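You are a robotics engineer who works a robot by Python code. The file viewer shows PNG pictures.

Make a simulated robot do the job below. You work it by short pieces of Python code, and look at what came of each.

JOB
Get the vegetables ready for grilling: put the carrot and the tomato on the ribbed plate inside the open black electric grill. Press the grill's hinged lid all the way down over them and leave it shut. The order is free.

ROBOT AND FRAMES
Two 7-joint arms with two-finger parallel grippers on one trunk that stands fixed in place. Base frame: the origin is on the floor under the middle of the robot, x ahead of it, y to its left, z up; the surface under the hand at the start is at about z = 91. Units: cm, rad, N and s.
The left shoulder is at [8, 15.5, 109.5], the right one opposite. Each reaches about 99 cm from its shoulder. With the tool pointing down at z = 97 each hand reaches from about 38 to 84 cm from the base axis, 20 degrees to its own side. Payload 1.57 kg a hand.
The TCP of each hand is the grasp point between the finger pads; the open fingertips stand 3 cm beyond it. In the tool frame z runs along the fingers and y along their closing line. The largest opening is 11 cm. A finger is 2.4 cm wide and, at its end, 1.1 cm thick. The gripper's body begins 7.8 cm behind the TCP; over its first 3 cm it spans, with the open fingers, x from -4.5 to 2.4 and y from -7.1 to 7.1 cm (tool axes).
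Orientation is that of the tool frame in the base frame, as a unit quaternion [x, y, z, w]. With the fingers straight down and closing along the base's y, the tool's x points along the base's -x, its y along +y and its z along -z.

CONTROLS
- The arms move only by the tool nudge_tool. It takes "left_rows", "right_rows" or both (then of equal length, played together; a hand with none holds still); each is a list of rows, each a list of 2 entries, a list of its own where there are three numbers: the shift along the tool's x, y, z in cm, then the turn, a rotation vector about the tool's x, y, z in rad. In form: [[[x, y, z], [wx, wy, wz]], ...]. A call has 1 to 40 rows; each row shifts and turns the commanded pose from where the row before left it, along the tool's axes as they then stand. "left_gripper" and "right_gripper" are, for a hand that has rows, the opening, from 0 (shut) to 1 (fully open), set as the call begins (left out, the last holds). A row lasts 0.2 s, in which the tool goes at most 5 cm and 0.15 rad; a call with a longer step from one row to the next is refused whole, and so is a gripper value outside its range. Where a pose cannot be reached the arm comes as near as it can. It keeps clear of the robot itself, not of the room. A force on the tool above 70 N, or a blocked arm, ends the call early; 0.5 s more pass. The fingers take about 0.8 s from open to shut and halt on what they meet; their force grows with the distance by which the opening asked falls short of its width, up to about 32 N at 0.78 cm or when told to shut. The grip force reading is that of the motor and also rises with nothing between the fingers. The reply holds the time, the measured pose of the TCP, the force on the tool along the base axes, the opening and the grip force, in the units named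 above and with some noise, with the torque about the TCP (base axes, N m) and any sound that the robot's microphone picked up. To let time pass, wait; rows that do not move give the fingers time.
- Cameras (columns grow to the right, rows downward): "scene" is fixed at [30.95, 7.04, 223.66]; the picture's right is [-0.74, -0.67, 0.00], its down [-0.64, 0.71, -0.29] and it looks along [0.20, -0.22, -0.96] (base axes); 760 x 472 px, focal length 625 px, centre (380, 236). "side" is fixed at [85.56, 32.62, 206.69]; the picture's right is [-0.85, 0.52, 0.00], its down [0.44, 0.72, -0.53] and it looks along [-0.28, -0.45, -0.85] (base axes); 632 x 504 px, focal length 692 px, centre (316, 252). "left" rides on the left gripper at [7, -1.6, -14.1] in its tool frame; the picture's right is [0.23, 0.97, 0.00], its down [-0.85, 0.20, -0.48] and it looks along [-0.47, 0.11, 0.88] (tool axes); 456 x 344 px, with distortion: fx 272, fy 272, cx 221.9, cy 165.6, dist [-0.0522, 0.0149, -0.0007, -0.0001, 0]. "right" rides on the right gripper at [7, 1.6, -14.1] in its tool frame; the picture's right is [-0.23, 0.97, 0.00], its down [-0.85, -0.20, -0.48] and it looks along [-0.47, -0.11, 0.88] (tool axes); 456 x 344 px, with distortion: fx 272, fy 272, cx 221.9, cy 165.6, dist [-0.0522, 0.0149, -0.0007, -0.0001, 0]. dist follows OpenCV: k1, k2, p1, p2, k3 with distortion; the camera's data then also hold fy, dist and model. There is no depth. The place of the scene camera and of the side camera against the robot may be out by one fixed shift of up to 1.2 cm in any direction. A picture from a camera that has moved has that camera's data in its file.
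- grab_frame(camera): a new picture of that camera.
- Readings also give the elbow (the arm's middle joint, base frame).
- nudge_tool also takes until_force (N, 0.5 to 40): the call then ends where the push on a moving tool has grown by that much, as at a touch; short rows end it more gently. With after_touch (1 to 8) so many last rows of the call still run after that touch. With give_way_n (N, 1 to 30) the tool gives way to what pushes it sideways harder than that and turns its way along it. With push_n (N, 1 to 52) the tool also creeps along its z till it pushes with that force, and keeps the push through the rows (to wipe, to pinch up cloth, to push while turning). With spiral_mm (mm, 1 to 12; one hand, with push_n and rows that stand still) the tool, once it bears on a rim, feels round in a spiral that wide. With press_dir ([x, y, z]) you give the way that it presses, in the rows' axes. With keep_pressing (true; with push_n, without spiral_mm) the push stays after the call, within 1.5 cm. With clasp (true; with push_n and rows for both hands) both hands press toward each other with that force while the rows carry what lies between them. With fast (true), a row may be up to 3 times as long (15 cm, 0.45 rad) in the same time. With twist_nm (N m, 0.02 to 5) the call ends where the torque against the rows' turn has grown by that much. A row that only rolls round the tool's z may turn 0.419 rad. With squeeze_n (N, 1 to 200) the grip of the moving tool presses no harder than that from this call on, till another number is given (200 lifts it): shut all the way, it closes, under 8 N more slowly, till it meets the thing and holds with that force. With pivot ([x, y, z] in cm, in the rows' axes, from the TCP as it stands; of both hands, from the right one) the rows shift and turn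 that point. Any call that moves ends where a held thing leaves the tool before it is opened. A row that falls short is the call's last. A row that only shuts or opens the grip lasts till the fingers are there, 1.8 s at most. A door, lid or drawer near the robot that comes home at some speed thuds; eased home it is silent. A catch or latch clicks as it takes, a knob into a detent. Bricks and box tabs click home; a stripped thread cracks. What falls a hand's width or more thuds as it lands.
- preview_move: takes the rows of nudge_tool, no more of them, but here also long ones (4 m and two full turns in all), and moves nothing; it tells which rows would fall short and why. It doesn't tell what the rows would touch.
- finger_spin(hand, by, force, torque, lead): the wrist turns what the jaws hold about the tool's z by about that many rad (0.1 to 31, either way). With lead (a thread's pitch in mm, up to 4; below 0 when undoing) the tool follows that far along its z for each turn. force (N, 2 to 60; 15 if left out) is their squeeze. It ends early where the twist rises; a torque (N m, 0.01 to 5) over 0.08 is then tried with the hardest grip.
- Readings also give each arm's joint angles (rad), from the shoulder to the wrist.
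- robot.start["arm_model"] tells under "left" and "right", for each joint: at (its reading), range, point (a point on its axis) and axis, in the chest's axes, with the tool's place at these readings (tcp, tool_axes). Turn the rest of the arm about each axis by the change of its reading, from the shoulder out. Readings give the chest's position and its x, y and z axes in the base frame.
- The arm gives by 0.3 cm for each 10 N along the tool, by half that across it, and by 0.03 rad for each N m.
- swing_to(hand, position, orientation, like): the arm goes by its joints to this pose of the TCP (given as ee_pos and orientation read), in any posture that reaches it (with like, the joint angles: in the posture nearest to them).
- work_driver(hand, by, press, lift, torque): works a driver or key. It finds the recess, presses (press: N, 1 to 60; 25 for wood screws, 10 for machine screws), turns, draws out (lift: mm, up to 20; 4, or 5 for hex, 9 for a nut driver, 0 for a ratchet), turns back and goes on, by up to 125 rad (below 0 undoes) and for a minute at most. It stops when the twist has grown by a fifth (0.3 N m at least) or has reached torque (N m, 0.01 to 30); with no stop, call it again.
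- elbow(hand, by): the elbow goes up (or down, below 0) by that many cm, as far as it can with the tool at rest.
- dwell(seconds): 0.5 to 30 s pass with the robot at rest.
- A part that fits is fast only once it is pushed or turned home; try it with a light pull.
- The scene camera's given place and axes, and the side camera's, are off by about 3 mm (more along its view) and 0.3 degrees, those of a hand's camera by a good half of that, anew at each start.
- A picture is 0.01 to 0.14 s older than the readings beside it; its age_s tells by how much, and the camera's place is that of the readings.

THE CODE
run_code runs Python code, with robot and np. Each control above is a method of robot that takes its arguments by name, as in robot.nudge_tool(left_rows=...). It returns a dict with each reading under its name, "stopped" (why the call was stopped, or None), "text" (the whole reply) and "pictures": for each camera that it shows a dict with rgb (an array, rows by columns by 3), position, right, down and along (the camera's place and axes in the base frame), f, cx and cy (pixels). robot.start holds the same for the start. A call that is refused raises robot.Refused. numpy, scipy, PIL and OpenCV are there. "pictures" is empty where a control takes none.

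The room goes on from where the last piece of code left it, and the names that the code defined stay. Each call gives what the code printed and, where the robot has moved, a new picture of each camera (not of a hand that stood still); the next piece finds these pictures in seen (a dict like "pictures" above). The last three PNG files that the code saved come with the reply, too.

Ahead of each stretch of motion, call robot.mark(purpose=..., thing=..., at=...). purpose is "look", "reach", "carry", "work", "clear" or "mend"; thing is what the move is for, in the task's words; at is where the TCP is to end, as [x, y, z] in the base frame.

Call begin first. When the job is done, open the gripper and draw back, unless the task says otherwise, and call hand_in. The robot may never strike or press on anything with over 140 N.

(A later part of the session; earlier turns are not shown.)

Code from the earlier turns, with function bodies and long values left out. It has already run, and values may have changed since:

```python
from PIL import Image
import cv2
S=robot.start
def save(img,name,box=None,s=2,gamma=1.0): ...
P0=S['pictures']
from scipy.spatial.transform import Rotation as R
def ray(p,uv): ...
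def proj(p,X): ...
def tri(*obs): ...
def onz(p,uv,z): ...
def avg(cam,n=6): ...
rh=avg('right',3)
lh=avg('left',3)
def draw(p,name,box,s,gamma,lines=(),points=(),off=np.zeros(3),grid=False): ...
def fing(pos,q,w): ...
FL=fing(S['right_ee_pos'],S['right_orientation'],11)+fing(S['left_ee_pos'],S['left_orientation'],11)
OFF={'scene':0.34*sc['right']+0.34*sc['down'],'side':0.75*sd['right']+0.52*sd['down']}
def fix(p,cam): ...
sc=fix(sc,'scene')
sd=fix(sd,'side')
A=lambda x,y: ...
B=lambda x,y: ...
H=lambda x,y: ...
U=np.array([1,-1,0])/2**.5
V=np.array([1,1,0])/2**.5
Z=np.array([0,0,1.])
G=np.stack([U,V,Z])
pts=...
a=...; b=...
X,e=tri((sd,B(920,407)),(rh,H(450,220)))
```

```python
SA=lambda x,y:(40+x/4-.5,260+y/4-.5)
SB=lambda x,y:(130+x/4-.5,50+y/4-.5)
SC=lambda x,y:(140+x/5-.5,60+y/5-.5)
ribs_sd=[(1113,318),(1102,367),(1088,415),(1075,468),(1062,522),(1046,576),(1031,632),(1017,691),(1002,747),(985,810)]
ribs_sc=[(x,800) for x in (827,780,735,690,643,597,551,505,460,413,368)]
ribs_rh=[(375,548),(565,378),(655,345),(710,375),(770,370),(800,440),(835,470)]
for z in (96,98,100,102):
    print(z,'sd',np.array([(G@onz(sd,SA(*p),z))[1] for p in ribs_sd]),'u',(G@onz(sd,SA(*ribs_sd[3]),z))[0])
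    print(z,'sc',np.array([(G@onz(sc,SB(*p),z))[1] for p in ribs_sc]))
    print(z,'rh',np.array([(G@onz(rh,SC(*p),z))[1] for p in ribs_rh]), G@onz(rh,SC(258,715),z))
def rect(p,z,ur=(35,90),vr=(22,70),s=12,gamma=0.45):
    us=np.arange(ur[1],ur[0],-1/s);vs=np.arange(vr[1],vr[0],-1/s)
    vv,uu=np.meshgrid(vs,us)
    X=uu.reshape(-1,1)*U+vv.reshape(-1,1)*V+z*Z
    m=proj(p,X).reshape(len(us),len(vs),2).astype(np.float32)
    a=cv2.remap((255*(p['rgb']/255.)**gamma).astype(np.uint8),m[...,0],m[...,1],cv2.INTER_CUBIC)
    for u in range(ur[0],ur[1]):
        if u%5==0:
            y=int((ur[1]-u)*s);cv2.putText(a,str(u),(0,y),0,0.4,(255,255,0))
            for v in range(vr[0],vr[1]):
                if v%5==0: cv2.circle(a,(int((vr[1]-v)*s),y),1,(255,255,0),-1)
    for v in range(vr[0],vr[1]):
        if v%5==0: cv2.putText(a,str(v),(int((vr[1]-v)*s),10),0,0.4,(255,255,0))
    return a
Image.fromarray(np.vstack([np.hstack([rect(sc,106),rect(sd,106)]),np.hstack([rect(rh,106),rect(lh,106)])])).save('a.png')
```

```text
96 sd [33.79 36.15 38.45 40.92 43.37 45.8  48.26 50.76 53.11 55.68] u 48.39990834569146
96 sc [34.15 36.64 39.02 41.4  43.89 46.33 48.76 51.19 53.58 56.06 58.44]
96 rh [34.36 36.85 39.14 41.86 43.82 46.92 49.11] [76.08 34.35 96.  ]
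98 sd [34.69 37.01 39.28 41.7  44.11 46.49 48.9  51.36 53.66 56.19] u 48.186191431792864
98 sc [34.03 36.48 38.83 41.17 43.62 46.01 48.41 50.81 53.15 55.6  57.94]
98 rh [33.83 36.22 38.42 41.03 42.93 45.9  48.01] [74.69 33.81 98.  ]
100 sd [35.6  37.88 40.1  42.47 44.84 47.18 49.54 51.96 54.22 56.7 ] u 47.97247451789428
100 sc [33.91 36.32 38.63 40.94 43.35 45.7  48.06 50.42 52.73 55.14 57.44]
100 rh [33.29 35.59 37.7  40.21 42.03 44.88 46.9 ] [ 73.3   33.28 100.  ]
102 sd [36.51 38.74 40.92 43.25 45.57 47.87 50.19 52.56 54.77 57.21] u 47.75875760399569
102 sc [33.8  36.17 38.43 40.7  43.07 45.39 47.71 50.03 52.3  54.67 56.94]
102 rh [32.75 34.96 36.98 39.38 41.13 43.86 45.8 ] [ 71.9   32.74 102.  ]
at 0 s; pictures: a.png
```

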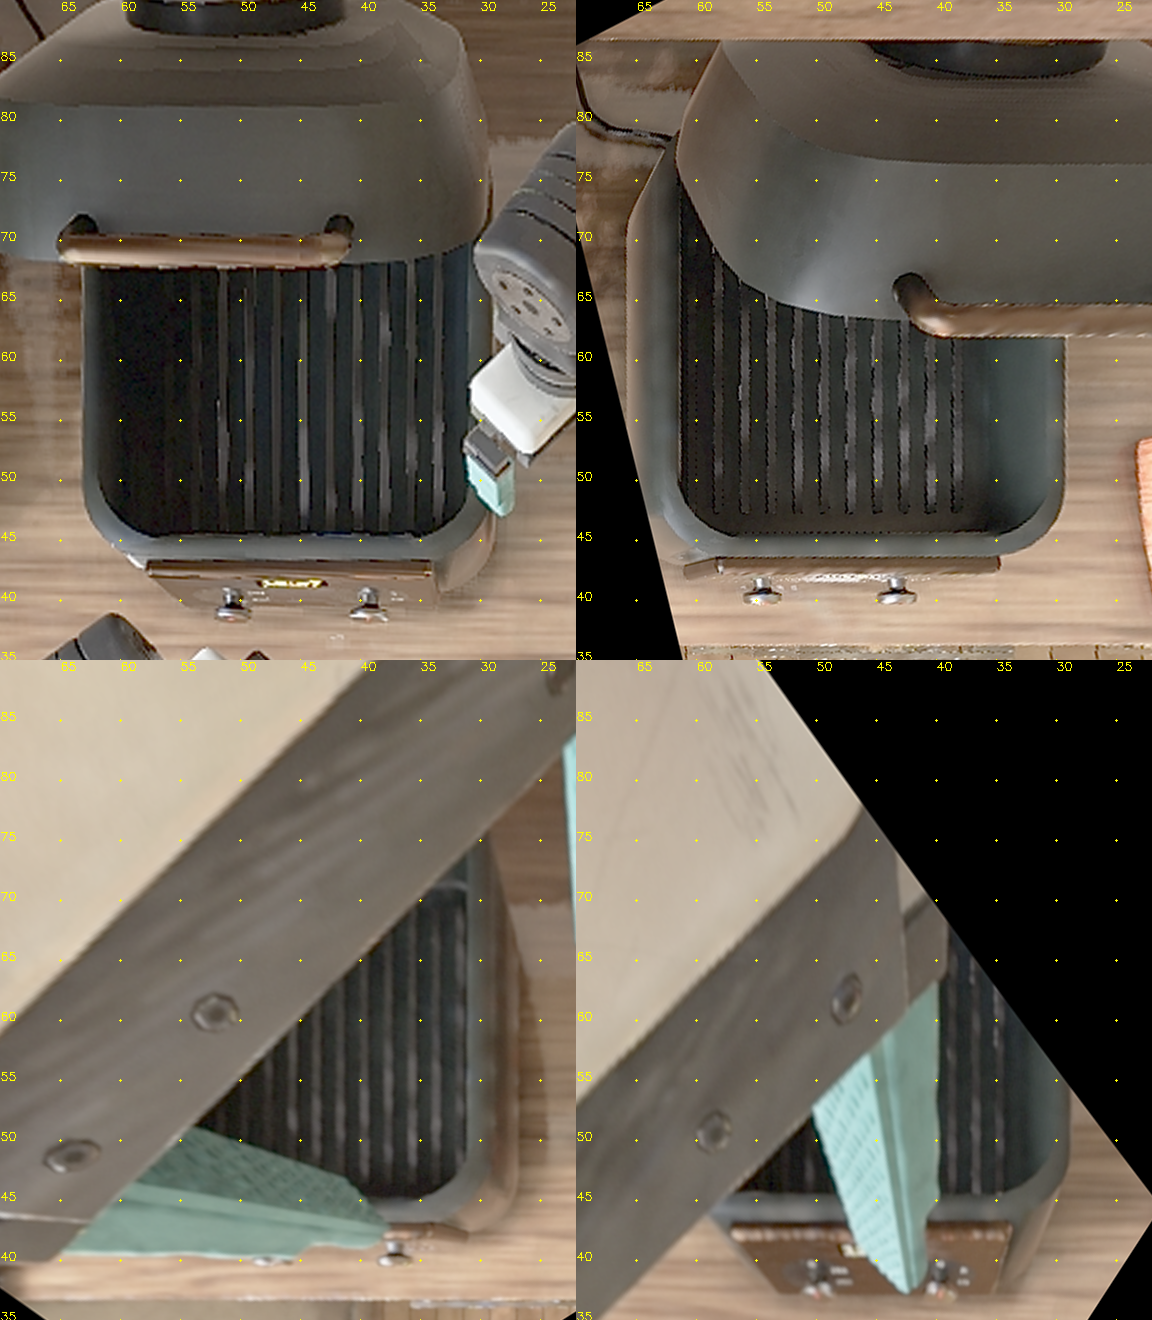

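```python
from scipy.spatial.transform import Slerp
from scipy.interpolate import CubicSpline, PchipInterpolator
from scipy import ndimage as ndi
W=lambda u,v,z:u*U+v*V+z*Z
def mask(p,seed,kind='carrot'):
    a=p['rgb'].astype(float);r,g,b=a[...,0],a[...,1],a[...,2]
    m=((r-b>75)&(r>1.45*g)&(r>140))|((r>215)&(r-b>55)&(r>g+25)) if kind=='carrot' else (r>2.0*g)&(r>70)
    m=ndi.binary_fill_holes(ndi.binary_closing(m,iterations=2));l,n=ndi.label(m)
    s=np.round(proj(p,seed)[0]).astype(int);k=l[s[1],s[0]]
    if k==0:
        yy,xx=np.nonzero(m);i=np.argmin((yy-s[1])**2+(xx-s[0])**2);k=l[yy[i],xx[i]]
    return l==k
for z in (91.5,92.3):
  for n,p in (('sd',sd),('sc',sc),('rh',rh)):
    m=mask(p,[42,-24.5,92]);yy,xx=np.nonzero(m)
    X=np.array([G@onz(p,(x,y),z) for x,y in zip(xx,yy)])
    k=np.polyfit(X[:,0]-49,X[:,1],1)
    print(z,n,'u',X[:,0].min().round(2),X[:,0].max().round(2),'v@49',k[1].round(2),'ang',np.degrees(np.arctan(k[0])).round(1),[round(np.ptp(X[abs(X[:,0]-u)<.4,1]),2) for u in (43,46,49,51) if (abs(X[:,0]-u)<.4).any()])
def ori(yaw,tilt,roll=0):
    # fingers down, leaning by tilt toward heading yaw (deg)
    return R.from_euler('z',yaw,degrees=True)*R.from_euler('y',-tilt,degrees=True)*R.from_quat([0,1,0,0])*R.from_euler('z',roll,degrees=True)
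def torows(poses):
    rows=[]
    for (p0,r0),(p1,r1) in zip(poses[:-1],poses[1:]):
        rows.append([r0.inv().apply(p1-p0).tolist(),(r0.inv()*r1).as_rotvec().tolist()])
    return rows
def path(wps,step=3.5,rstep=0.11,ein=True,eout=True,n=None):
    ps=np.array([w[0] for w in wps],float);r0=wps[0][1]
    rv=np.array([(r0.inv()*w[1]).as_rotvec() for w in wps])
    d=[max(np.linalg.norm(ps[i+1]-ps[i])/step,(wps[i][1].inv()*wps[i+1][1]).magnitude()/rstep,1e-3) for i in range(len(wps)-1)]
    t=np.r_[0,np.cumsum(d)]
    fp=PchipInterpolator(t,ps@G.T);fr=PchipInterpolator(t,rv)
    tt=np.linspace(0,t[-1],400);P=fp(tt);RR=R.from_rotvec(fr(tt))
    ds=np.maximum(np.linalg.norm(np.diff(P,axis=0),axis=1)/step,(RR[:-1].inv()*RR[1:]).magnitude()/rstep);s=np.r_[0,np.cumsum(ds)]
    def wts(n):
        w=np.ones(n)
        for i,f in enumerate((0.35,0.7)):
            if ein and i<n:w[i]=min(w[i],f)
        for i,f in enumerate((0.25,0.5,0.8)):
            if eout and i<n:w[-1-i]=min(w[-1-i],f)
        return w
    if n is None:
        n=1
        while wts(n).sum()<s[-1]:n+=1
    w=wts(n);ti=np.interp(np.r_[0,np.cumsum(w)]/w.sum()*s[-1],s,tt)
    return [(fp(x)@G,r0*R.from_rotvec(fr(x))) for x in ti]
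last=S
def cur(h='right'): return np.array(last[h+'_ee_pos'],float),R.from_quat(last[h+'_orientation'])
TILT=28
Rc=ori(-41,TILT);Rg=ori(-45,TILT)
w=[cur(),(W(45,12.2,103),Rc),(W(48.5,12.5,94.5),Rc),(W(50,14,112),Rc),(W(55,52,112),Rg),(W(62,52,100),Rg),(W(54,48,112),Rg),(W(55,15,112),Rg),(W(76,-4.5,104),ori(-45,22)),(W(80.5,-4.5,94.8),ori(-45,22)),(W(53,20,113),ori(-45,22)),(W(53,42,113),ori(-45,22)),(W(59,42,101),ori(-45,22))]
print(robot.preview_move(right_rows=torows(w))['text'])
```

```text
91.5 sd u 39.11 55.96 v@49 12.33 ang 1.7 [np.float64(2.12), np.float64(2.89), np.float64(3.4), np.float64(3.63)]
91.5 sc u 38.78 55.22 v@49 12.65 ang 3.8 [np.float64(1.93), np.float64(2.21), np.float64(2.6), np.float64(2.85)]
91.5 rh u 41.08 55.77 v@49 12.55 ang 3.5 [np.float64(1.79), np.float64(2.48), np.float64(2.78), np.float64(3.16)]
92.3 sd u 39.09 55.83 v@49 12.83 ang 1.7 [np.float64(2.19), np.float64(2.97), np.float64(3.38), np.float64(3.61)]
92.3 sc u 38.64 54.99 v@49 12.74 ang 3.8 [np.float64(1.7), np.float64(2.36), np.float64(2.42), np.float64(2.85)]
92.3 rh u 41.06 55.54 v@49 12.67 ang 3.5 [np.float64(1.77), np.float64(2.52), np.float64(2.82), np.float64(3.12)]
right hand would fall short: row 1, 2 (row 1: joint 4 at its end (1 is at the shoulder); short by 0.9 cm and 0.017 rad; another posture of the arm reaches the last pose)
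at 0 s; pictures: scene, side
```

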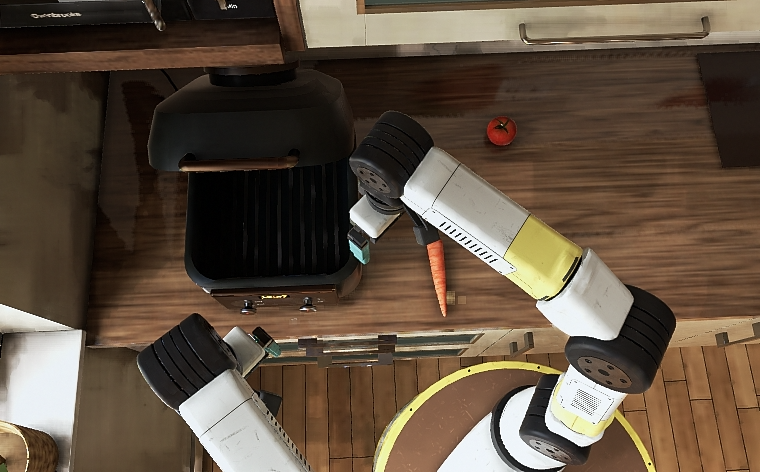

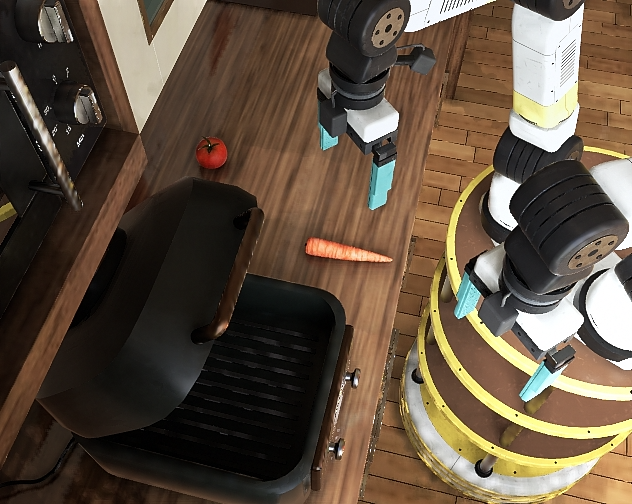

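```python
AM=S['arm_model'];CP=np.array(S['chest position']);CA=np.array(S['chest axes'])
def fk(h,q):
    m=AM[h];Rm=np.eye(3);t=np.zeros(3);pts=[]
    for i in range(7):
        p=np.array(m['point'][i]);a=np.array(m['axis'][i]);a=a/np.linalg.norm(a)
        pts.append(Rm@p+t)
        Ri=R.from_rotvec(a*(q[i]-m['at'][i])).as_matrix()
        t=t+Rm@(p-Ri@p);Rm=Rm@Ri
    pts.append(Rm@np.array(m['tcp'])+t)
    return CP+np.array(pts)@CA,CA.T@Rm@np.array(m['tool_axes']).T
q=np.array(AM['right']['at']);q[3]=2.5656;pp,_=fk('right',q);print('min',np.linalg.norm(pp[5]-pp[1]));SH=pp[1]
for tilt in (15,20,22,25,28):
    r=ori(-41.4,tilt);zt=r.apply([0,0,1]);g=W(49.3,12.7,92.1)-2.2*zt
    print(tilt,[np.linalg.norm(p-24.3*zt-SH).round(1) for p in (g,g+8*Z,g+8*Z-1.5*U,g+18*Z)])
print(np.linalg.norm(W(45,12.2,103)-24.3*Rc.apply([0,0,1])-SH),np.linalg.norm(W(48.5,12.5,94.5)-24.3*Rc.apply([0,0,1])-SH))
HING=np.array([80,106.4]);HB=np.array([55.0,137.7]);TH0=48.6
def lidpose(th,delta,roll,v=46.1,back=1.2):
    a=np.radians(TH0-th);d=HB-HING
    b=HING+np.array([d[0]*np.cos(a)-d[1]*np.sin(a),d[0]*np.sin(a)+d[1]*np.cos(a)])
    r=ori(-45,90-(th+delta),roll)
    return W(b[0],v,b[1])-back*r.apply([0,0,1]),r
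for h in ('left','right'):
  for delta in (0,15,30):
    for roll in (90,-90):
        w=[cur(h),lidpose(TH0,delta,roll,back=9)]+[lidpose(t,delta,roll) for t in (TH0,36,24,12,0)]+[lidpose(0,delta,roll,back=8)]
        print(h,delta,roll,robot.preview_move(**{h+'_rows':torows(w)})['text'])
```

```text
min 28.718139211291316
15 [np.float64(32.3), np.float64(35.2), np.float64(34.1), np.float64(40.8)]
20 [np.float64(30.3), np.float64(33.2), np.float64(32.1), np.float64(38.9)]
22 [np.float64(29.5), np.float64(32.4), np.float64(31.4), np.float64(38.1)]
25 [np.float64(28.4), np.float64(31.2), np.float64(30.2), np.float64(37.0)]
28 [np.float64(27.2), np.float64(30.0), np.float64(29.0), np.float64(35.8)]
28.112050627414693 27.376680037911722
left 0 90 every row is in reach
left 0 -90 every row is in reach
left 15 90 left hand would fall short: row 1, 2 (row 1: the arm is stretched; short by 6.7 cm and 0.541 rad; another posture of the arm reaches the last pose)
left 15 -90 left hand would fall short: row 1, 2 (row 1: joint 6 at its end (1 is at the shoulder); short by 10.0 cm and 0.314 rad; another posture of the arm reaches the last pose)
left 30 90 left hand would fall short: row 1, 2, 3 (row 1: joint 6 at its end (1 is at the shoulder); short by 16.7 cm and 1.239 rad; another posture of the arm reaches the last pose)
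left 30 -90 left hand would fall short: row 1, 2, 3 (row 1: joint 6 at its end (1 is at the shoulder); short by 18.8 cm and 0.489 rad; another posture of the arm reaches the last pose)
right 0 90 right hand would fall short: row 1, 3, 4, 5, 6, 7 (row 1: the arm is stretched; short by 1.2 cm and 0.105 rad; another posture of the arm reaches the last pose)
right 0 -90 right hand would fall short: row 1, 3, 4, 5, 6, 7 (row 1: joint 6 at its end (1 is at the shoulder); short by 3.7 cm and 0.157 rad; another posture of the arm reaches the last pose)
right 15 90 right hand would fall short: row 1, 2, 4, 5, 6, 7 (row 1: joint 6 at its end (1 is at the shoulder); short by 6.6 cm and 0.611 rad; another posture of the arm reaches the last pose)
right 15 -90 right hand would fall short: row 1, 2, 4, 5, 6, 7 (row 1: joint 6 at its end (1 is at the shoulder); short by 11.9 cm and 0.419 rad; another posture of the arm reaches the last pose)
right 30 90 right hand would fall short: row 1, 2, 3, 4, 5, 6, 7 (row 1: joint 6 at its end (1 is at the shoulder); short by 13.4 cm and 1.169 rad; another posture of the arm reaches the last pose)
right 30 -90 right hand would fall short: row 1, 2, 3, 4, 5, 6, 7 (row 1: joint 6 at its end (1 is at the shoulder); short by 16.4 cm and 0.506 rad; another posture of the arm reaches the last pose)
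at 0 s; pictures: scene, side
```

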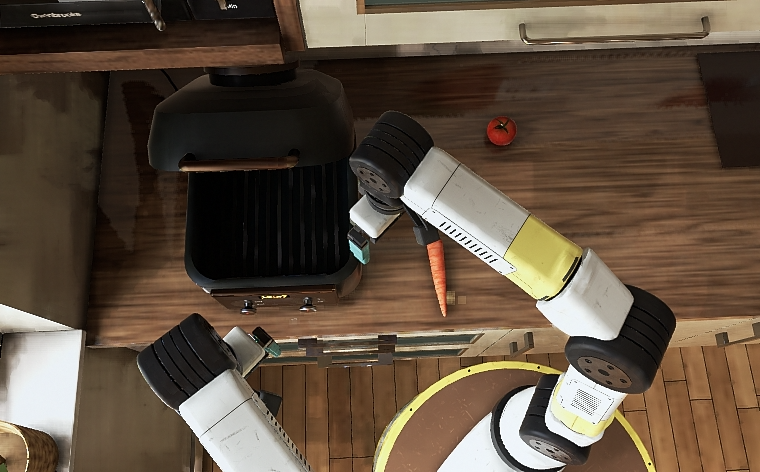

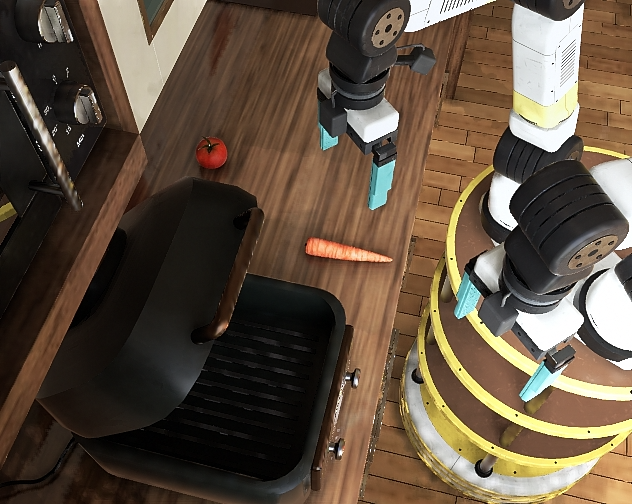

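```python
def show(r,h='right'):
    p=np.array(r[h+'_ee_pos']);print('t',r['time'],'stopped',r['stopped'],'pos',p,'uvz',G@p,'F',r[h+'_ft_force'],'T',r[h+'_ft_torque'],'w',r[h+'_gripper_width'],'g',r[h+'_grasp_force'],'q',r[h+'_joint angles'],'el',r[h+'_elbow'])
    for k in r:
        if k not in S: print('  ',k,r[k])
def go(poses,h='right',grip=None,**kw):
    global last
    a={h+'_rows':torows(poses)}
    if grip is not None:a[h+'_gripper']=grip
    last=robot.nudge_tool(**a,**kw);show(last,h);return last
Rc=ori(-41.5,20);zt=Rc.apply([0,0,1]);gc=W(49.4,12.7,92.2)-2.2*zt
pre=gc+6.5*Z-0.8*U
pl=path([cur(),(pre+10*Z-0.5*U+0.7*V,ori(-38,18)),(pre,Rc)],step=4)
t=robot.preview_move(right_rows=torows(pl+[(gc,Rc)]))['text'];print(len(pl),t)
if 'every row' in t:
    robot.mark(purpose='reach',thing='carrot',at=gc.tolist())
    go(pl,grip=0.58)
```

```text
14 every row is in reach
t 3.5 stopped None pos [ 42.62 -24.82 100.74] uvz [ 47.69  12.59 100.74] F [-0.1, -0.4, 1.0] T [0.0, -0.01, -0.03] w 6.4 g 0.0 q [-0.031, -0.012, -0.091, 2.477, -0.805, 0.511, 1.321] el [11.44, -21.77, 147.94]
   right joints allow a turn about the tool's z of [1.571, -4.189]
at 3 s; pictures: scene, right, side
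```

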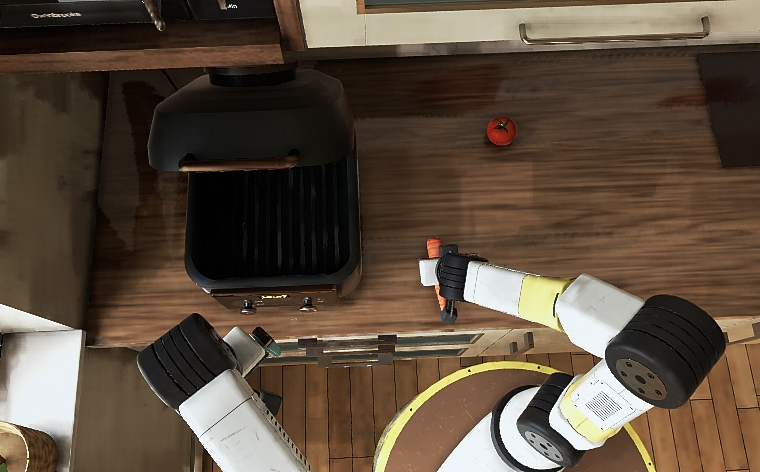

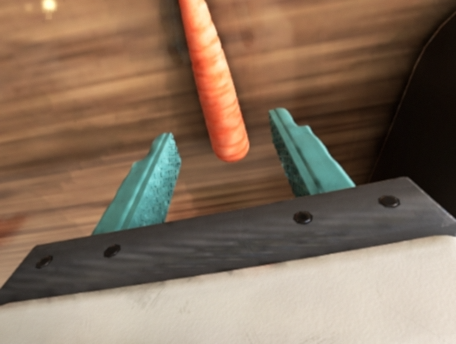

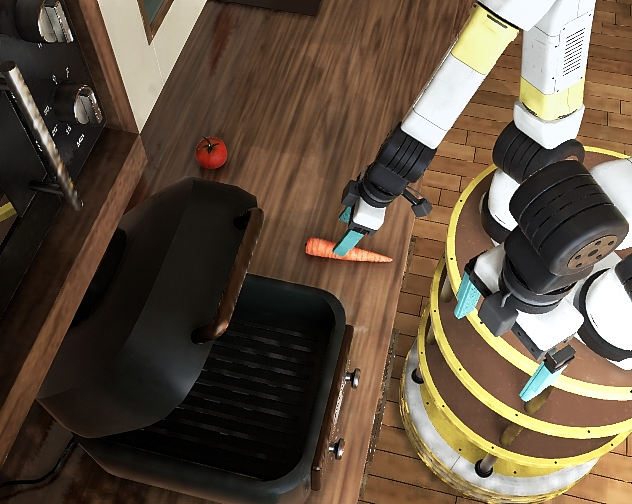

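```python
r1=avg('right',2);sd1=fix(avg('side',2),'side');sc1=fix(avg('scene',2),'scene')
FL=fing(last['right_ee_pos'],last['right_orientation'],6.4)
ax=[np.array([W(38.7,12.1,91.6),W(55.3,13.1,92.5)])]
a=draw(r1,None,(120,0,360,240),3,0.8,FL+ax,[W(49.4,12.7,92.2)]);b=draw(sd1,None,(290,170,410,290),6,0.8,FL+ax)
Image.fromarray(np.hstack([a,b])).save('a.png')
for z in (91.5,92.3,93):
  for n,p in (('r1',r1),('rh',rh),('sd',sd),('sc1',sc1)):
    m=mask(p,W(54,13,92.3));yy,xx=np.nonzero(m)
    X=np.array([G@onz(p,(x,y),z) for x,y in zip(xx,yy)])
    print(z,n,'umax',X[:,0].max().round(2),[(round(X[abs(X[:,0]-u)<.3,1].min(),2),round(X[abs(X[:,0]-u)<.3,1].max(),2)) for u in (46,49,53.5) if (abs(X[:,0]-u)<.3).any()])
# counter height by texture matching
def patch(p,z,ur,vr,s=6):
    us=np.arange(ur[0],ur[1],1/s);vs=np.arange(vr[0],vr[1],1/s);vv,uu=np.meshgrid(vs,us)
    X=uu.reshape(-1,1)*U+vv.reshape(-1,1)*V+z*Z
    m=proj(p,X).reshape(len(us),len(vs),2).astype(np.float32)
    a=np.log(cv2.remap(p['rgb'].mean(2).astype(np.float32),m[...,0],m[...,1],cv2.INTER_CUBIC).clip(1))
    a=ndi.gaussian_filter(a,1.2)-ndi.gaussian_filter(a,7);return (a-a.mean())/a.std()
for n,p in (('rh',rh),('sd',sd)):
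    zs=np.arange(88.5,93.5,0.1);c=[(patch(r1,z,(45,56),(0,7))*patch(p,z,(45,56),(0,7))).mean() for z in zs]
    print(n,zs[np.argmax(c)],max(c))
```

```text
91.5 r1 umax 58.1 [(np.float64(11.3), np.float64(13.87)), (np.float64(11.31), np.float64(14.26)), (np.float64(11.44), np.float64(14.73))]
91.5 rh umax 55.77 [(np.float64(11.13), np.float64(13.6)), (np.float64(11.14), np.float64(13.92)), (np.float64(11.11), np.float64(14.58))]
91.5 sd umax 55.96 [(np.float64(10.83), np.float64(13.73)), (np.float64(10.66), np.float64(14.02)), (np.float64(10.45), np.float64(14.41))]
91.5 sc1 umax 55.76 [(np.float64(12.32), np.float64(14.51))]
92.3 r1 umax 57.23 [(np.float64(11.37), np.float64(13.92)), (np.float64(11.36), np.float64(14.27)), (np.float64(11.5), np.float64(14.74))]
92.3 rh umax 55.54 [(np.float64(11.26), np.float64(13.7)), (np.float64(11.27), np.float64(14.09)), (np.float64(11.24), np.float64(14.66))]
92.3 sd umax 55.83 [(np.float64(11.34), np.float64(14.22)), (np.float64(11.17), np.float64(14.55)), (np.float64(11.01), np.float64(14.94))]
92.3 sc1 umax 55.53 [(np.float64(12.39), np.float64(14.58))]
93 r1 umax 56.47 [(np.float64(11.45), np.float64(13.95)), (np.float64(11.53), np.float64(14.29)), (np.float64(11.46), np.float64(14.79))]
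93 rh umax 55.35 [(np.float64(11.29), np.float64(13.78)), (np.float64(11.38), np.float64(14.17)), (np.float64(11.35), np.float64(14.74))]
93 sd umax 55.71 [(np.float64(11.79), np.float64(14.64)), (np.float64(11.62), np.float64(14.97)), (np.float64(11.46), np.float64(15.36))]
93 sc1 umax 55.32 [(np.float64(12.45), np.float64(14.65))]
rh 88.5 0.13861057
sd 89.99999999999991 0.6857279
at 3 s; pictures: a.png
```

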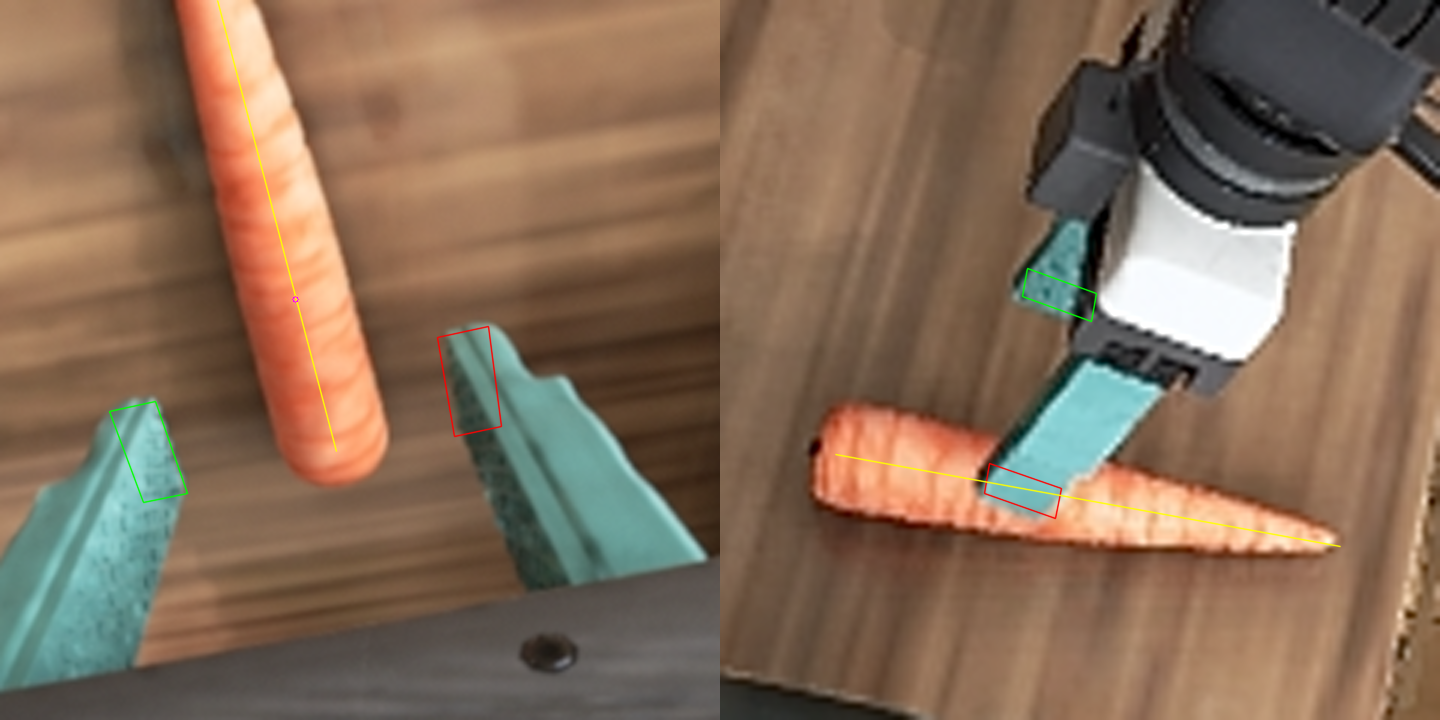

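```python
gc=W(48.7,12.78,94.4)
robot.mark(purpose='reach',thing='carrot',at=gc.tolist())
go(path([cur(),(gc,Rc)],step=2.2))
def hold(h='right',grip=None,n=1,**kw):
    global last
    a={h+'_rows':[[[0,0,0],[0,0,0]]]*n}
    if grip is not None:a[h+'_gripper']=grip
    last=robot.nudge_tool(**a,**kw);show(last,h);return last
if last['stopped'] is None and abs(last['right_ft_force'][2])<5:
    hold(grip=0,squeeze_n=20)
```

```text
t 5.2 stopped None pos [ 43.58 -25.43  94.5 ] uvz [48.8  12.83 94.5 ] F [-1.0, 0.5, -0.2] T [-0.03, 0.01, -0.03] w 6.4 g 0.0 q [-0.038, 0.171, -0.155, 2.512, -1.161, 0.356, 1.674] el [18.61, -21.6, 147.02]
   right joints allow a turn about the tool's z of [3.665, -4.712]
t 7.1 stopped None pos [ 43.55 -25.44  94.54] uvz [48.78 12.81 94.54] F [0.6, -0.5, 0.1] T [0.04, 0.02, -0.02] w 2.92 g 17.5 q [-0.042, 0.169, -0.157, 2.513, -1.162, 0.356, 1.682] el [18.16, -21.43, 147.11]
   left_mean force [0.06, 0.16, 0.0]
   right_mean force [0.26, -0.13, 0.26]
   right joints allow a turn about the tool's z of [3.665, -4.712]
at 7 s; pictures: scene, right, side
```

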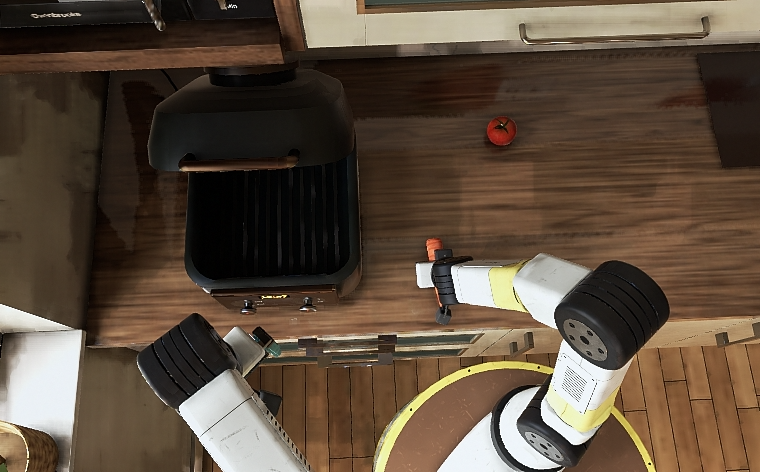

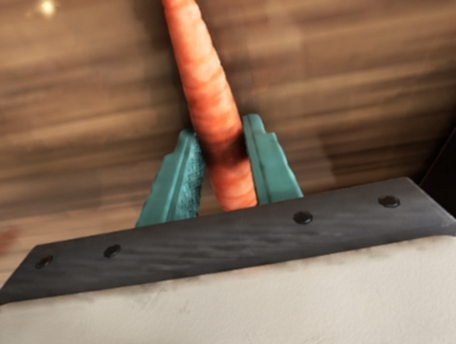

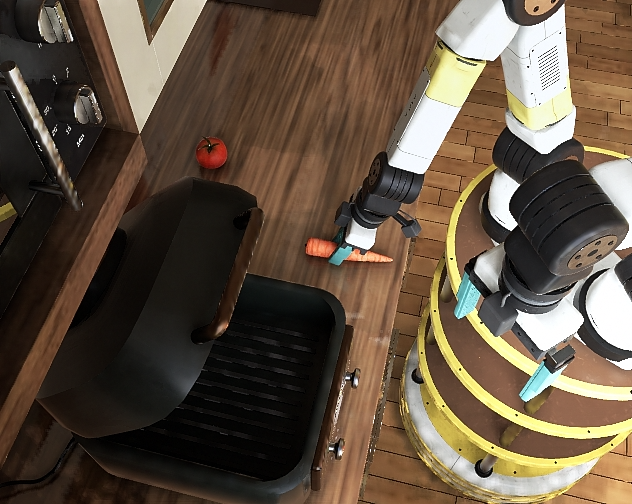

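```python
pc=W(59.8,52.1,100.4)
pl=path([cur(),(W(49.5,13.3,103.5),Rc),(W(52.5,23,113),ori(-43,25)),(W(55,38,114),ori(-45,28)),(W(57.4,50,111.5),ori(-45,29)),(W(59.8,52.1,102.6),ori(-45,20))],step=3.8)
def clear(pl):
    out=[]
    for p,r in pl:
        w=G@(p+r.apply([0,0,-24.3]));c=G@(p+r.apply([7,1.6,-14.1]))
        out.append([*(G@p),np.hypot(w[0]-55,w[2]-137.7)-6.9,np.hypot(w[0]-56.1,w[2]-133.5)-6,c[0],c[2]])
    return np.array(out)
C=clear(pl);print(C)
t=robot.preview_move(right_rows=torows(pl))['text'];print(len(pl),t)
if 'every row' in t and C[:,3:5].min()>2.5:
    robot.mark(purpose='carry',thing='carrot',at=pc.tolist())
    go(pl)
```

```text
[[ 48.78  12.81  94.54  18.03  16.39  37.33 105.42]
 [ 48.82  12.82  95.83  16.96  15.46  37.37 106.7 ]
 [ 48.97  12.9   98.4   14.88  13.66  37.52 109.27]
 [ 49.32  13.15 102.05  12.05  11.35  37.85 112.92]
 [ 49.86  13.95 105.57   9.59   9.56  38.32 116.35]
 [ 50.59  16.   108.53   7.97   8.63  38.82 119.06]
 [ 51.38  18.65 110.95   6.95   8.23  39.35 121.17]
 [ 52.21  21.77 112.68   6.31   8.04  39.93 122.6 ]
 [ 52.97  25.31 113.3    5.89   7.75  40.52 122.98]
 [ 53.57  28.92 113.64   5.59   7.5   40.99 123.13]
 [ 54.12  32.55 113.86   5.3    7.24  41.44 123.2 ]
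 [ 54.69  36.19 113.98   4.95   6.89  41.92 123.2 ]
 [ 55.31  39.81 113.94   4.52   6.41  42.48 123.06]
 [ 55.88  43.42 113.55   4.19   5.91  42.99 122.59]
 [ 56.5   46.97 112.82   3.93   5.33  43.57 121.8 ]
 [ 57.49  50.14 111.35   3.69   4.42  44.53 120.29]
 [ 58.53  51.47 108.11   3.67   3.    46.04 117.69]
 [ 59.2   51.95 105.29   4.46   2.66  47.25 115.53]
 [ 59.6   52.08 103.5    5.33   2.98  48.01 114.15]
 [ 59.8   52.1  102.6    5.86   3.29  48.4  113.46]]
20 every row is in reach
t 11.9 stopped None pos [ 79.21  -5.66 102.89] uvz [ 60.01  52.01 102.89] F [0.2, -1.1, -0.3] T [0.01, 0.0, -0.02] w 2.92 g 17.6 q [-0.218, 0.901, 0.117, 1.004, -0.602, 1.164, 1.276] el [40.14, -11.26, 131.87]
   right joints allow a turn about the tool's z of [2.269, -4.363]
at 12 s; pictures: scene, right, side
```

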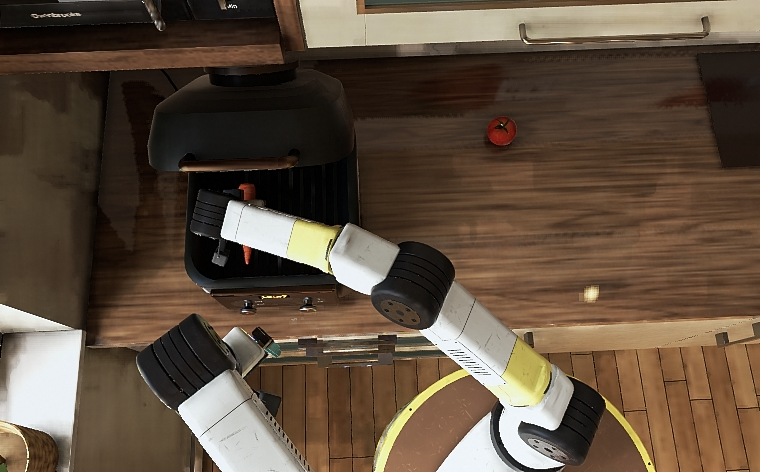

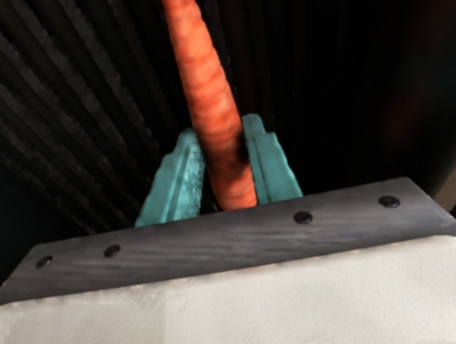

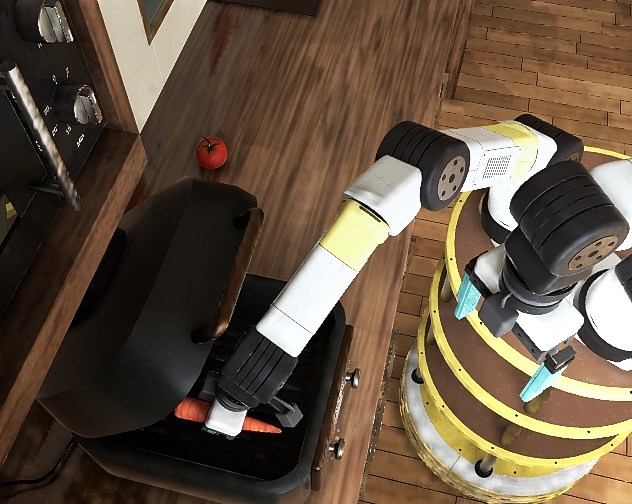

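```python
r2=avg('right',3)
ribs=[np.array([W(u,34.1+2.405*i,97) for u in np.linspace(48.3,75.4,10)]) for i in range(11)]
a=draw(r2,None,(0,0,456,240),3,0.45,ribs);b=draw(r2,None,(0,0,456,240),3,0.45)
Image.fromarray(np.vstack([a,b])).save('a.png')
```

```text
at 12 s; pictures: a.png
```

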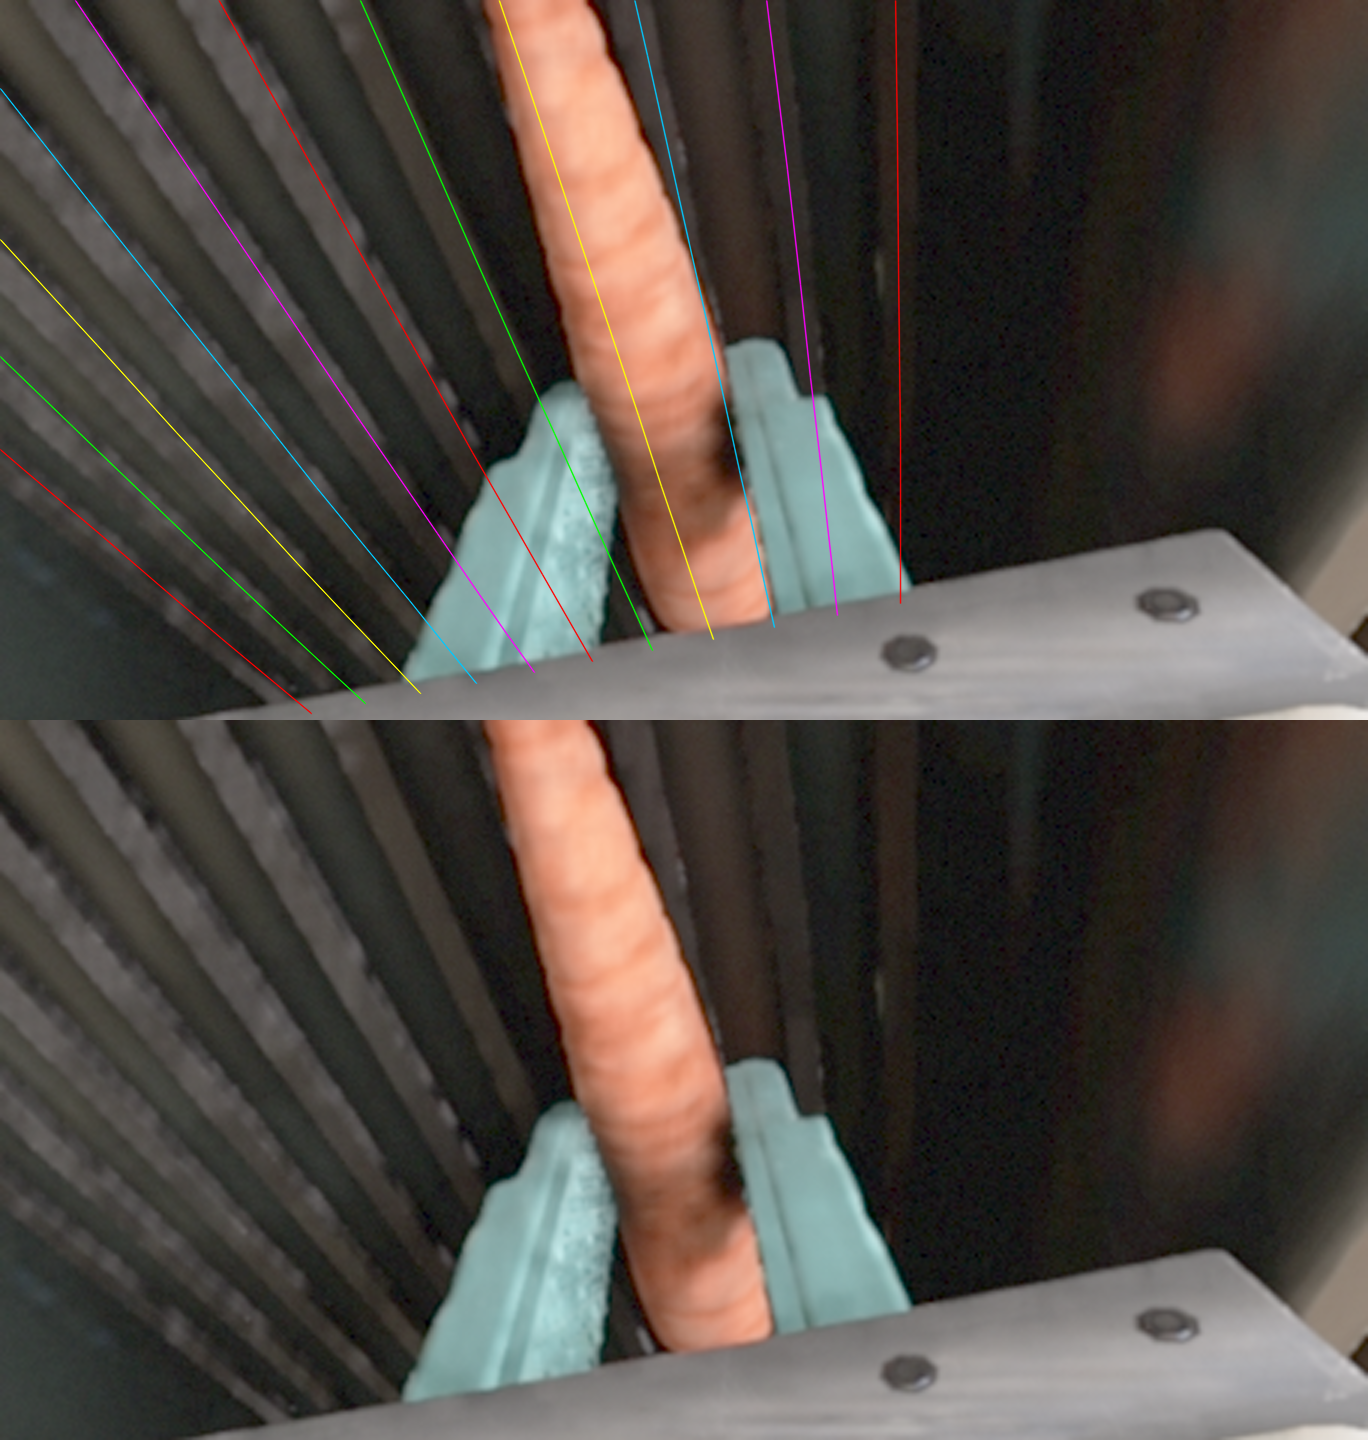

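```python
robot.mark(purpose='carry',thing='carrot',at=W(60,52.1,100.5).tolist())
p,r=cur();Rg=ori(-45,20)
pl=[(p,r)]+[(W(60,52.08,z),Rg) for z in (102.45,101.95,101.5,101.15,100.9,100.7,100.5,100.3,100.1,99.9)]
go(pl,until_force=2.5);print(last['text'])
```

```text
t 13.9 stopped stopped in row 7 (right hand): the force on the tool changed by as much as was asked; the commanded pose now lies on the row's line, as far along as the tool got pos [ 79.07  -5.46 100.84] uvz [ 59.77  52.05 100.84] F [0.9, -0.2, -0.4] T [0.01, 0.0, -0.03] w 2.92 g 17.4 q [-0.222, 0.922, 0.106, 1.023, -0.606, 1.136, 1.292] el [40.61, -10.86, 131.22]
   right joints allow a turn about the tool's z of [2.269, -4.363]
   stopped in row 7 (right hand) the force on the tool changed by as much as was asked; the commanded pose now lies on the row's line, as far along as the tool got
time: 13.9
left_ee_pos: [49.47, 15.65, 134.13]
left_orientation: [0.0, 1.0, 0.001, -0.001]
left_ft_force: [0.5, 0.0, 0.0]
left_ft_torque: [-0.01, 0.01, 0.0]
left_gripper_width: 10.99
left_grasp_force: 0.0
left_joint angles: [-0.19, 0.11, -0.003, 1.286, -0.161, 1.772, 0.157]
left_elbow: [15.99, 20.25, 147.69]
right_ee_pos: [79.07, -5.46, 100.84]
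right_orientation: [0.378, 0.909, -0.068, 0.16]
right_ft_force: [0.9, -0.2, -0.4]
right_ft_torque: [0.01, 0.0, -0.03]
right_gripper_width: 2.92
right_grasp_force: 17.4
right_joint angles: [-0.222, 0.922, 0.106, 1.023, -0.606, 1.136, 1.292]
right_elbow: [40.61, -10.86, 131.22]
right joints allow a turn about the tool's z of: [2.269, -4.363]
chest position: [8.4, 0.25, 109.49]
chest axes: [[1.0, 0.0, -0.0035], [0.0, 1.0, -0.0004], [0.0035, 0.0004, 1.0]]
stopped in row 7 (right hand): the force on the tool changed by as much as was asked; the commanded pose now lies on the row's line, as far along as the tool got
at 14 s; pictures: scene, right, side
```

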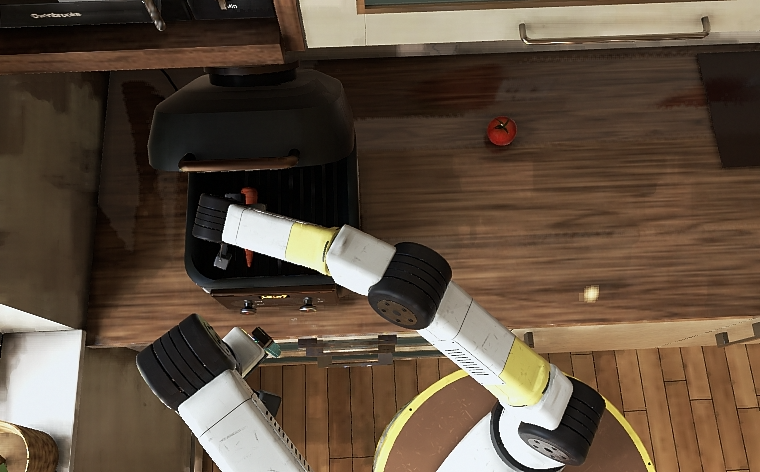

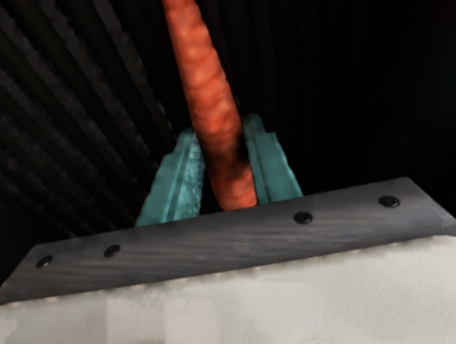

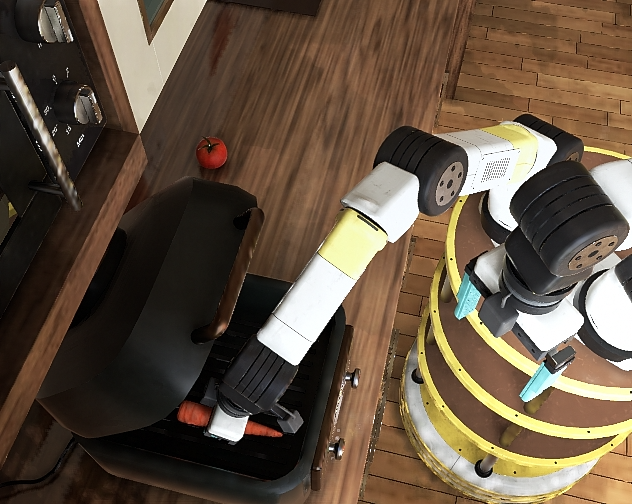

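```python
robot.mark(purpose='clear',thing='carrot',at=W(56,50,111.5).tolist())
hold(grip=0.48)
def line_uz(o1,o2):
    L=[]
    for p,uv in (o1,o2):
        o,d=ray(p,uv);L.append(((G@o)[[0,2]],(G@d)[[0,2]]))
    t=np.linalg.solve(np.c_[L[0][1],-L[1][1]],L[1][0]-L[0][0]);return L[0][0]+t[0]*L[0][1]
print('cabinet edge',line_uz((sc,(400,44)),(sd,(172,70))))
obs=[]
for n,p in (('sd',sd),('sc',sc),('rh',rh)):
    m=mask(p,W(80.8,-4.4,93.5),'t');pts_=np.argwhere(m)[:,::-1].astype(np.float32)
    c,rad=cv2.minEnclosingCircle(pts_);obs.append((p,c));X=onz(p,c,93.9)
    print(n,c,G@X,2*rad*((X-p['position'])@p['along'])/p['f'])
Rt=ori(-45,28);zt=Rt.apply([0,0,1]);gt=W(80.4,-4.1,93.9)-1.0*zt
pre=gt-8.5*zt
pl=path([cur(),(W(59,52,104),ori(-45,22)),(W(56,49.5,111.5),ori(-45,28)),(W(54.5,37,113),Rt),(W(57,21,112.5),Rt),(W(69,1,107),Rt),(pre,Rt)],step=4.2)
print(clear(pl));print(len(pl),robot.preview_move(right_rows=torows(pl+[(gt,Rt)]))['text'])
```

```text
t 14.6 stopped None pos [ 78.98  -5.51 100.87] uvz [ 59.74  51.95 100.87] F [0.0, 0.2, 0.3] T [0.01, -0.01, 0.0] w 5.34 g 0.1 q [-0.222, 0.92, 0.106, 1.025, -0.606, 1.138, 1.29] el [40.59, -11.19, 131.15]
   left_mean force [0.14, -0.15, -0.07]
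   right_mean force [0.06, 0.07, -0.41]
   right joints allow a turn about the tool's z of [2.269, -4.363]
cabinet edge [ 70.15 144.1 ]
sd (211.3235321044922, 153.0294189453125) [80.6  -3.56 93.9 ] 6.933947891148263
sc (501.0, 130.14285278320312) [80.24 -4.07 93.9 ] 6.820998905265669
rh (29.120689392089844, 132.70689392089844) [80.12 -4.11 93.9 ] 7.836092074701414
[[ 59.74  51.95 100.87   7.54   4.84  48.36 111.72]
 [ 59.45  51.99 102.25   6.51   4.04  47.9  112.94]
 [ 58.7   51.95 104.97   4.88   3.14  46.8  115.27]
 [ 57.34  51.16 108.67   4.03   3.81  44.89 118.31]
 [ 55.86  49.12 111.66   4.6    5.65  43.06 120.83]
 [ 55.1   45.25 112.46   5.02   6.41  42.3  121.63]
 [ 54.68  41.26 112.85   5.31   6.85  41.88 122.01]
 [ 54.5   37.23 113.     5.44   7.04  41.7  122.16]
 [ 54.69  33.21 112.97   5.27   6.85  41.89 122.13]
 [ 55.23  29.21 112.87   4.78   6.31  42.42 122.03]
 [ 55.99  25.26 112.72   4.1    5.53  43.19 121.88]
 [ 56.92  21.34 112.52   3.3    4.6   44.12 121.68]
 [ 58.12  17.51 112.15   2.34   3.39  45.32 121.32]
 [ 59.76  13.88 111.51   1.26   1.77  46.96 120.67]
 [ 61.69  10.45 110.66   0.41  -0.02  48.89 119.83]
 [ 63.85   7.2  109.64   0.18  -1.63  51.05 118.81]
 [ 66.2    4.14 108.47   0.87  -2.2   53.4  117.64]
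 [ 68.73   1.29 107.15   2.49  -0.96  55.92 116.31]
 [ 71.44  -1.17 105.49   4.98   1.65  58.64 114.65]
 [ 73.73  -2.78 103.88   7.47   4.27  60.93 113.05]
 [ 75.2   -3.68 102.82   9.14   6.01  62.4  111.99]
 [ 75.94  -4.1  102.29  10.     6.9   63.14 111.45]]
22 every row is in reach
at 15 s; pictures: scene, right, side
```

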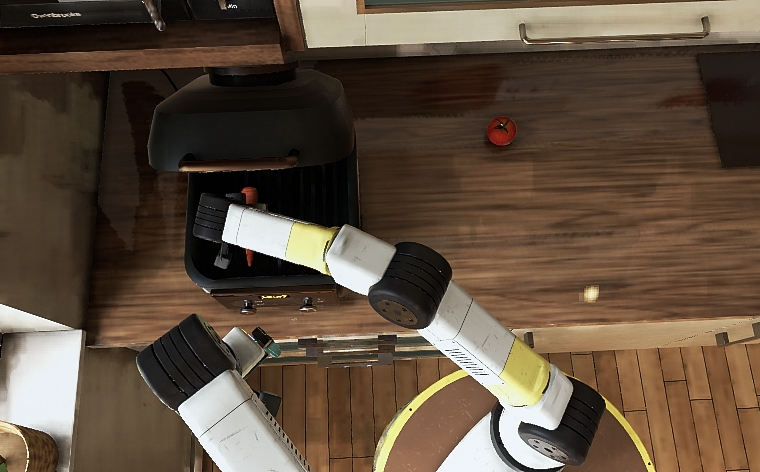

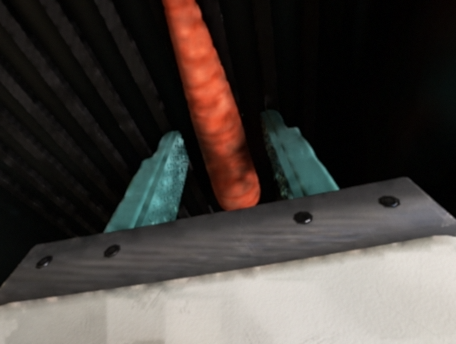

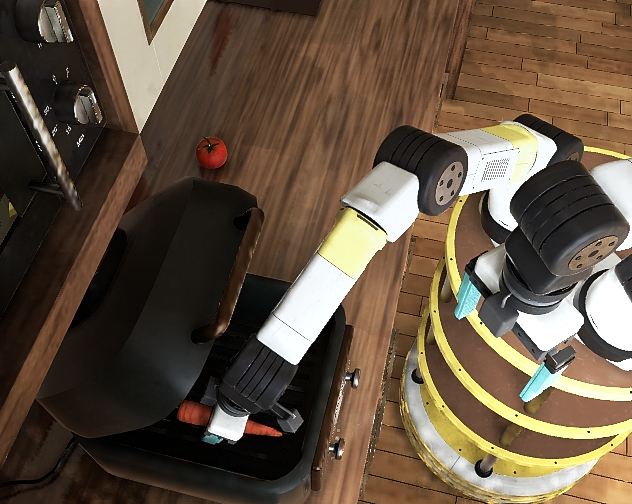

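```python
gt=W(80.35,-4.1,93.9)-1.0*zt;pre=gt-7.5*zt
pl=path([cur(),(W(59,52,104),ori(-45,22)),(W(56,49.5,111.5),ori(-45,28)),(W(54.5,37,113),Rt),(W(57,21,112.5),Rt),(W(69,1,107.5),Rt),(pre,Rt),(gt,Rt)],step=4.0)
robot.mark(purpose='reach',thing='tomato',at=gt.tolist())
go(pl,grip=0.92);print(G@gt)
r3=avg('right',2)
th=np.linspace(0,2*np.pi,40)
def sph(p,c,rad):
    d=c-p['position'];d/=np.linalg.norm(d);a=np.cross(d,Z);a/=np.linalg.norm(a);b=np.cross(d,a)
    return c+rad*(np.outer(np.cos(th),a)+np.outer(np.sin(th),b))
draw(r3,'a.png',(0,0,456,260),3,0.8,fing(last['right_ee_pos'],last['right_orientation'],last['right_gripper_width'])+[sph(r3,W(80.35,-4.1,93.9),3.3)]);
```

```text
t 20.6 stopped None pos [ 54.24 -59.5   94.52] uvz [80.43 -3.72 94.52] F [-0.3, 0.2, 0.0] T [-0.01, 0.01, 0.0] w 10.1 g 0.0 q [0.583, 0.511, -0.206, 1.791, -0.08, 0.25, 0.089] el [26.39, -33.38, 139.48]
   right joints allow a turn about the tool's z of [4.014, -4.014]
[79.88 -4.1  94.78]
at 21 s; pictures: scene, right, side, a.png
```

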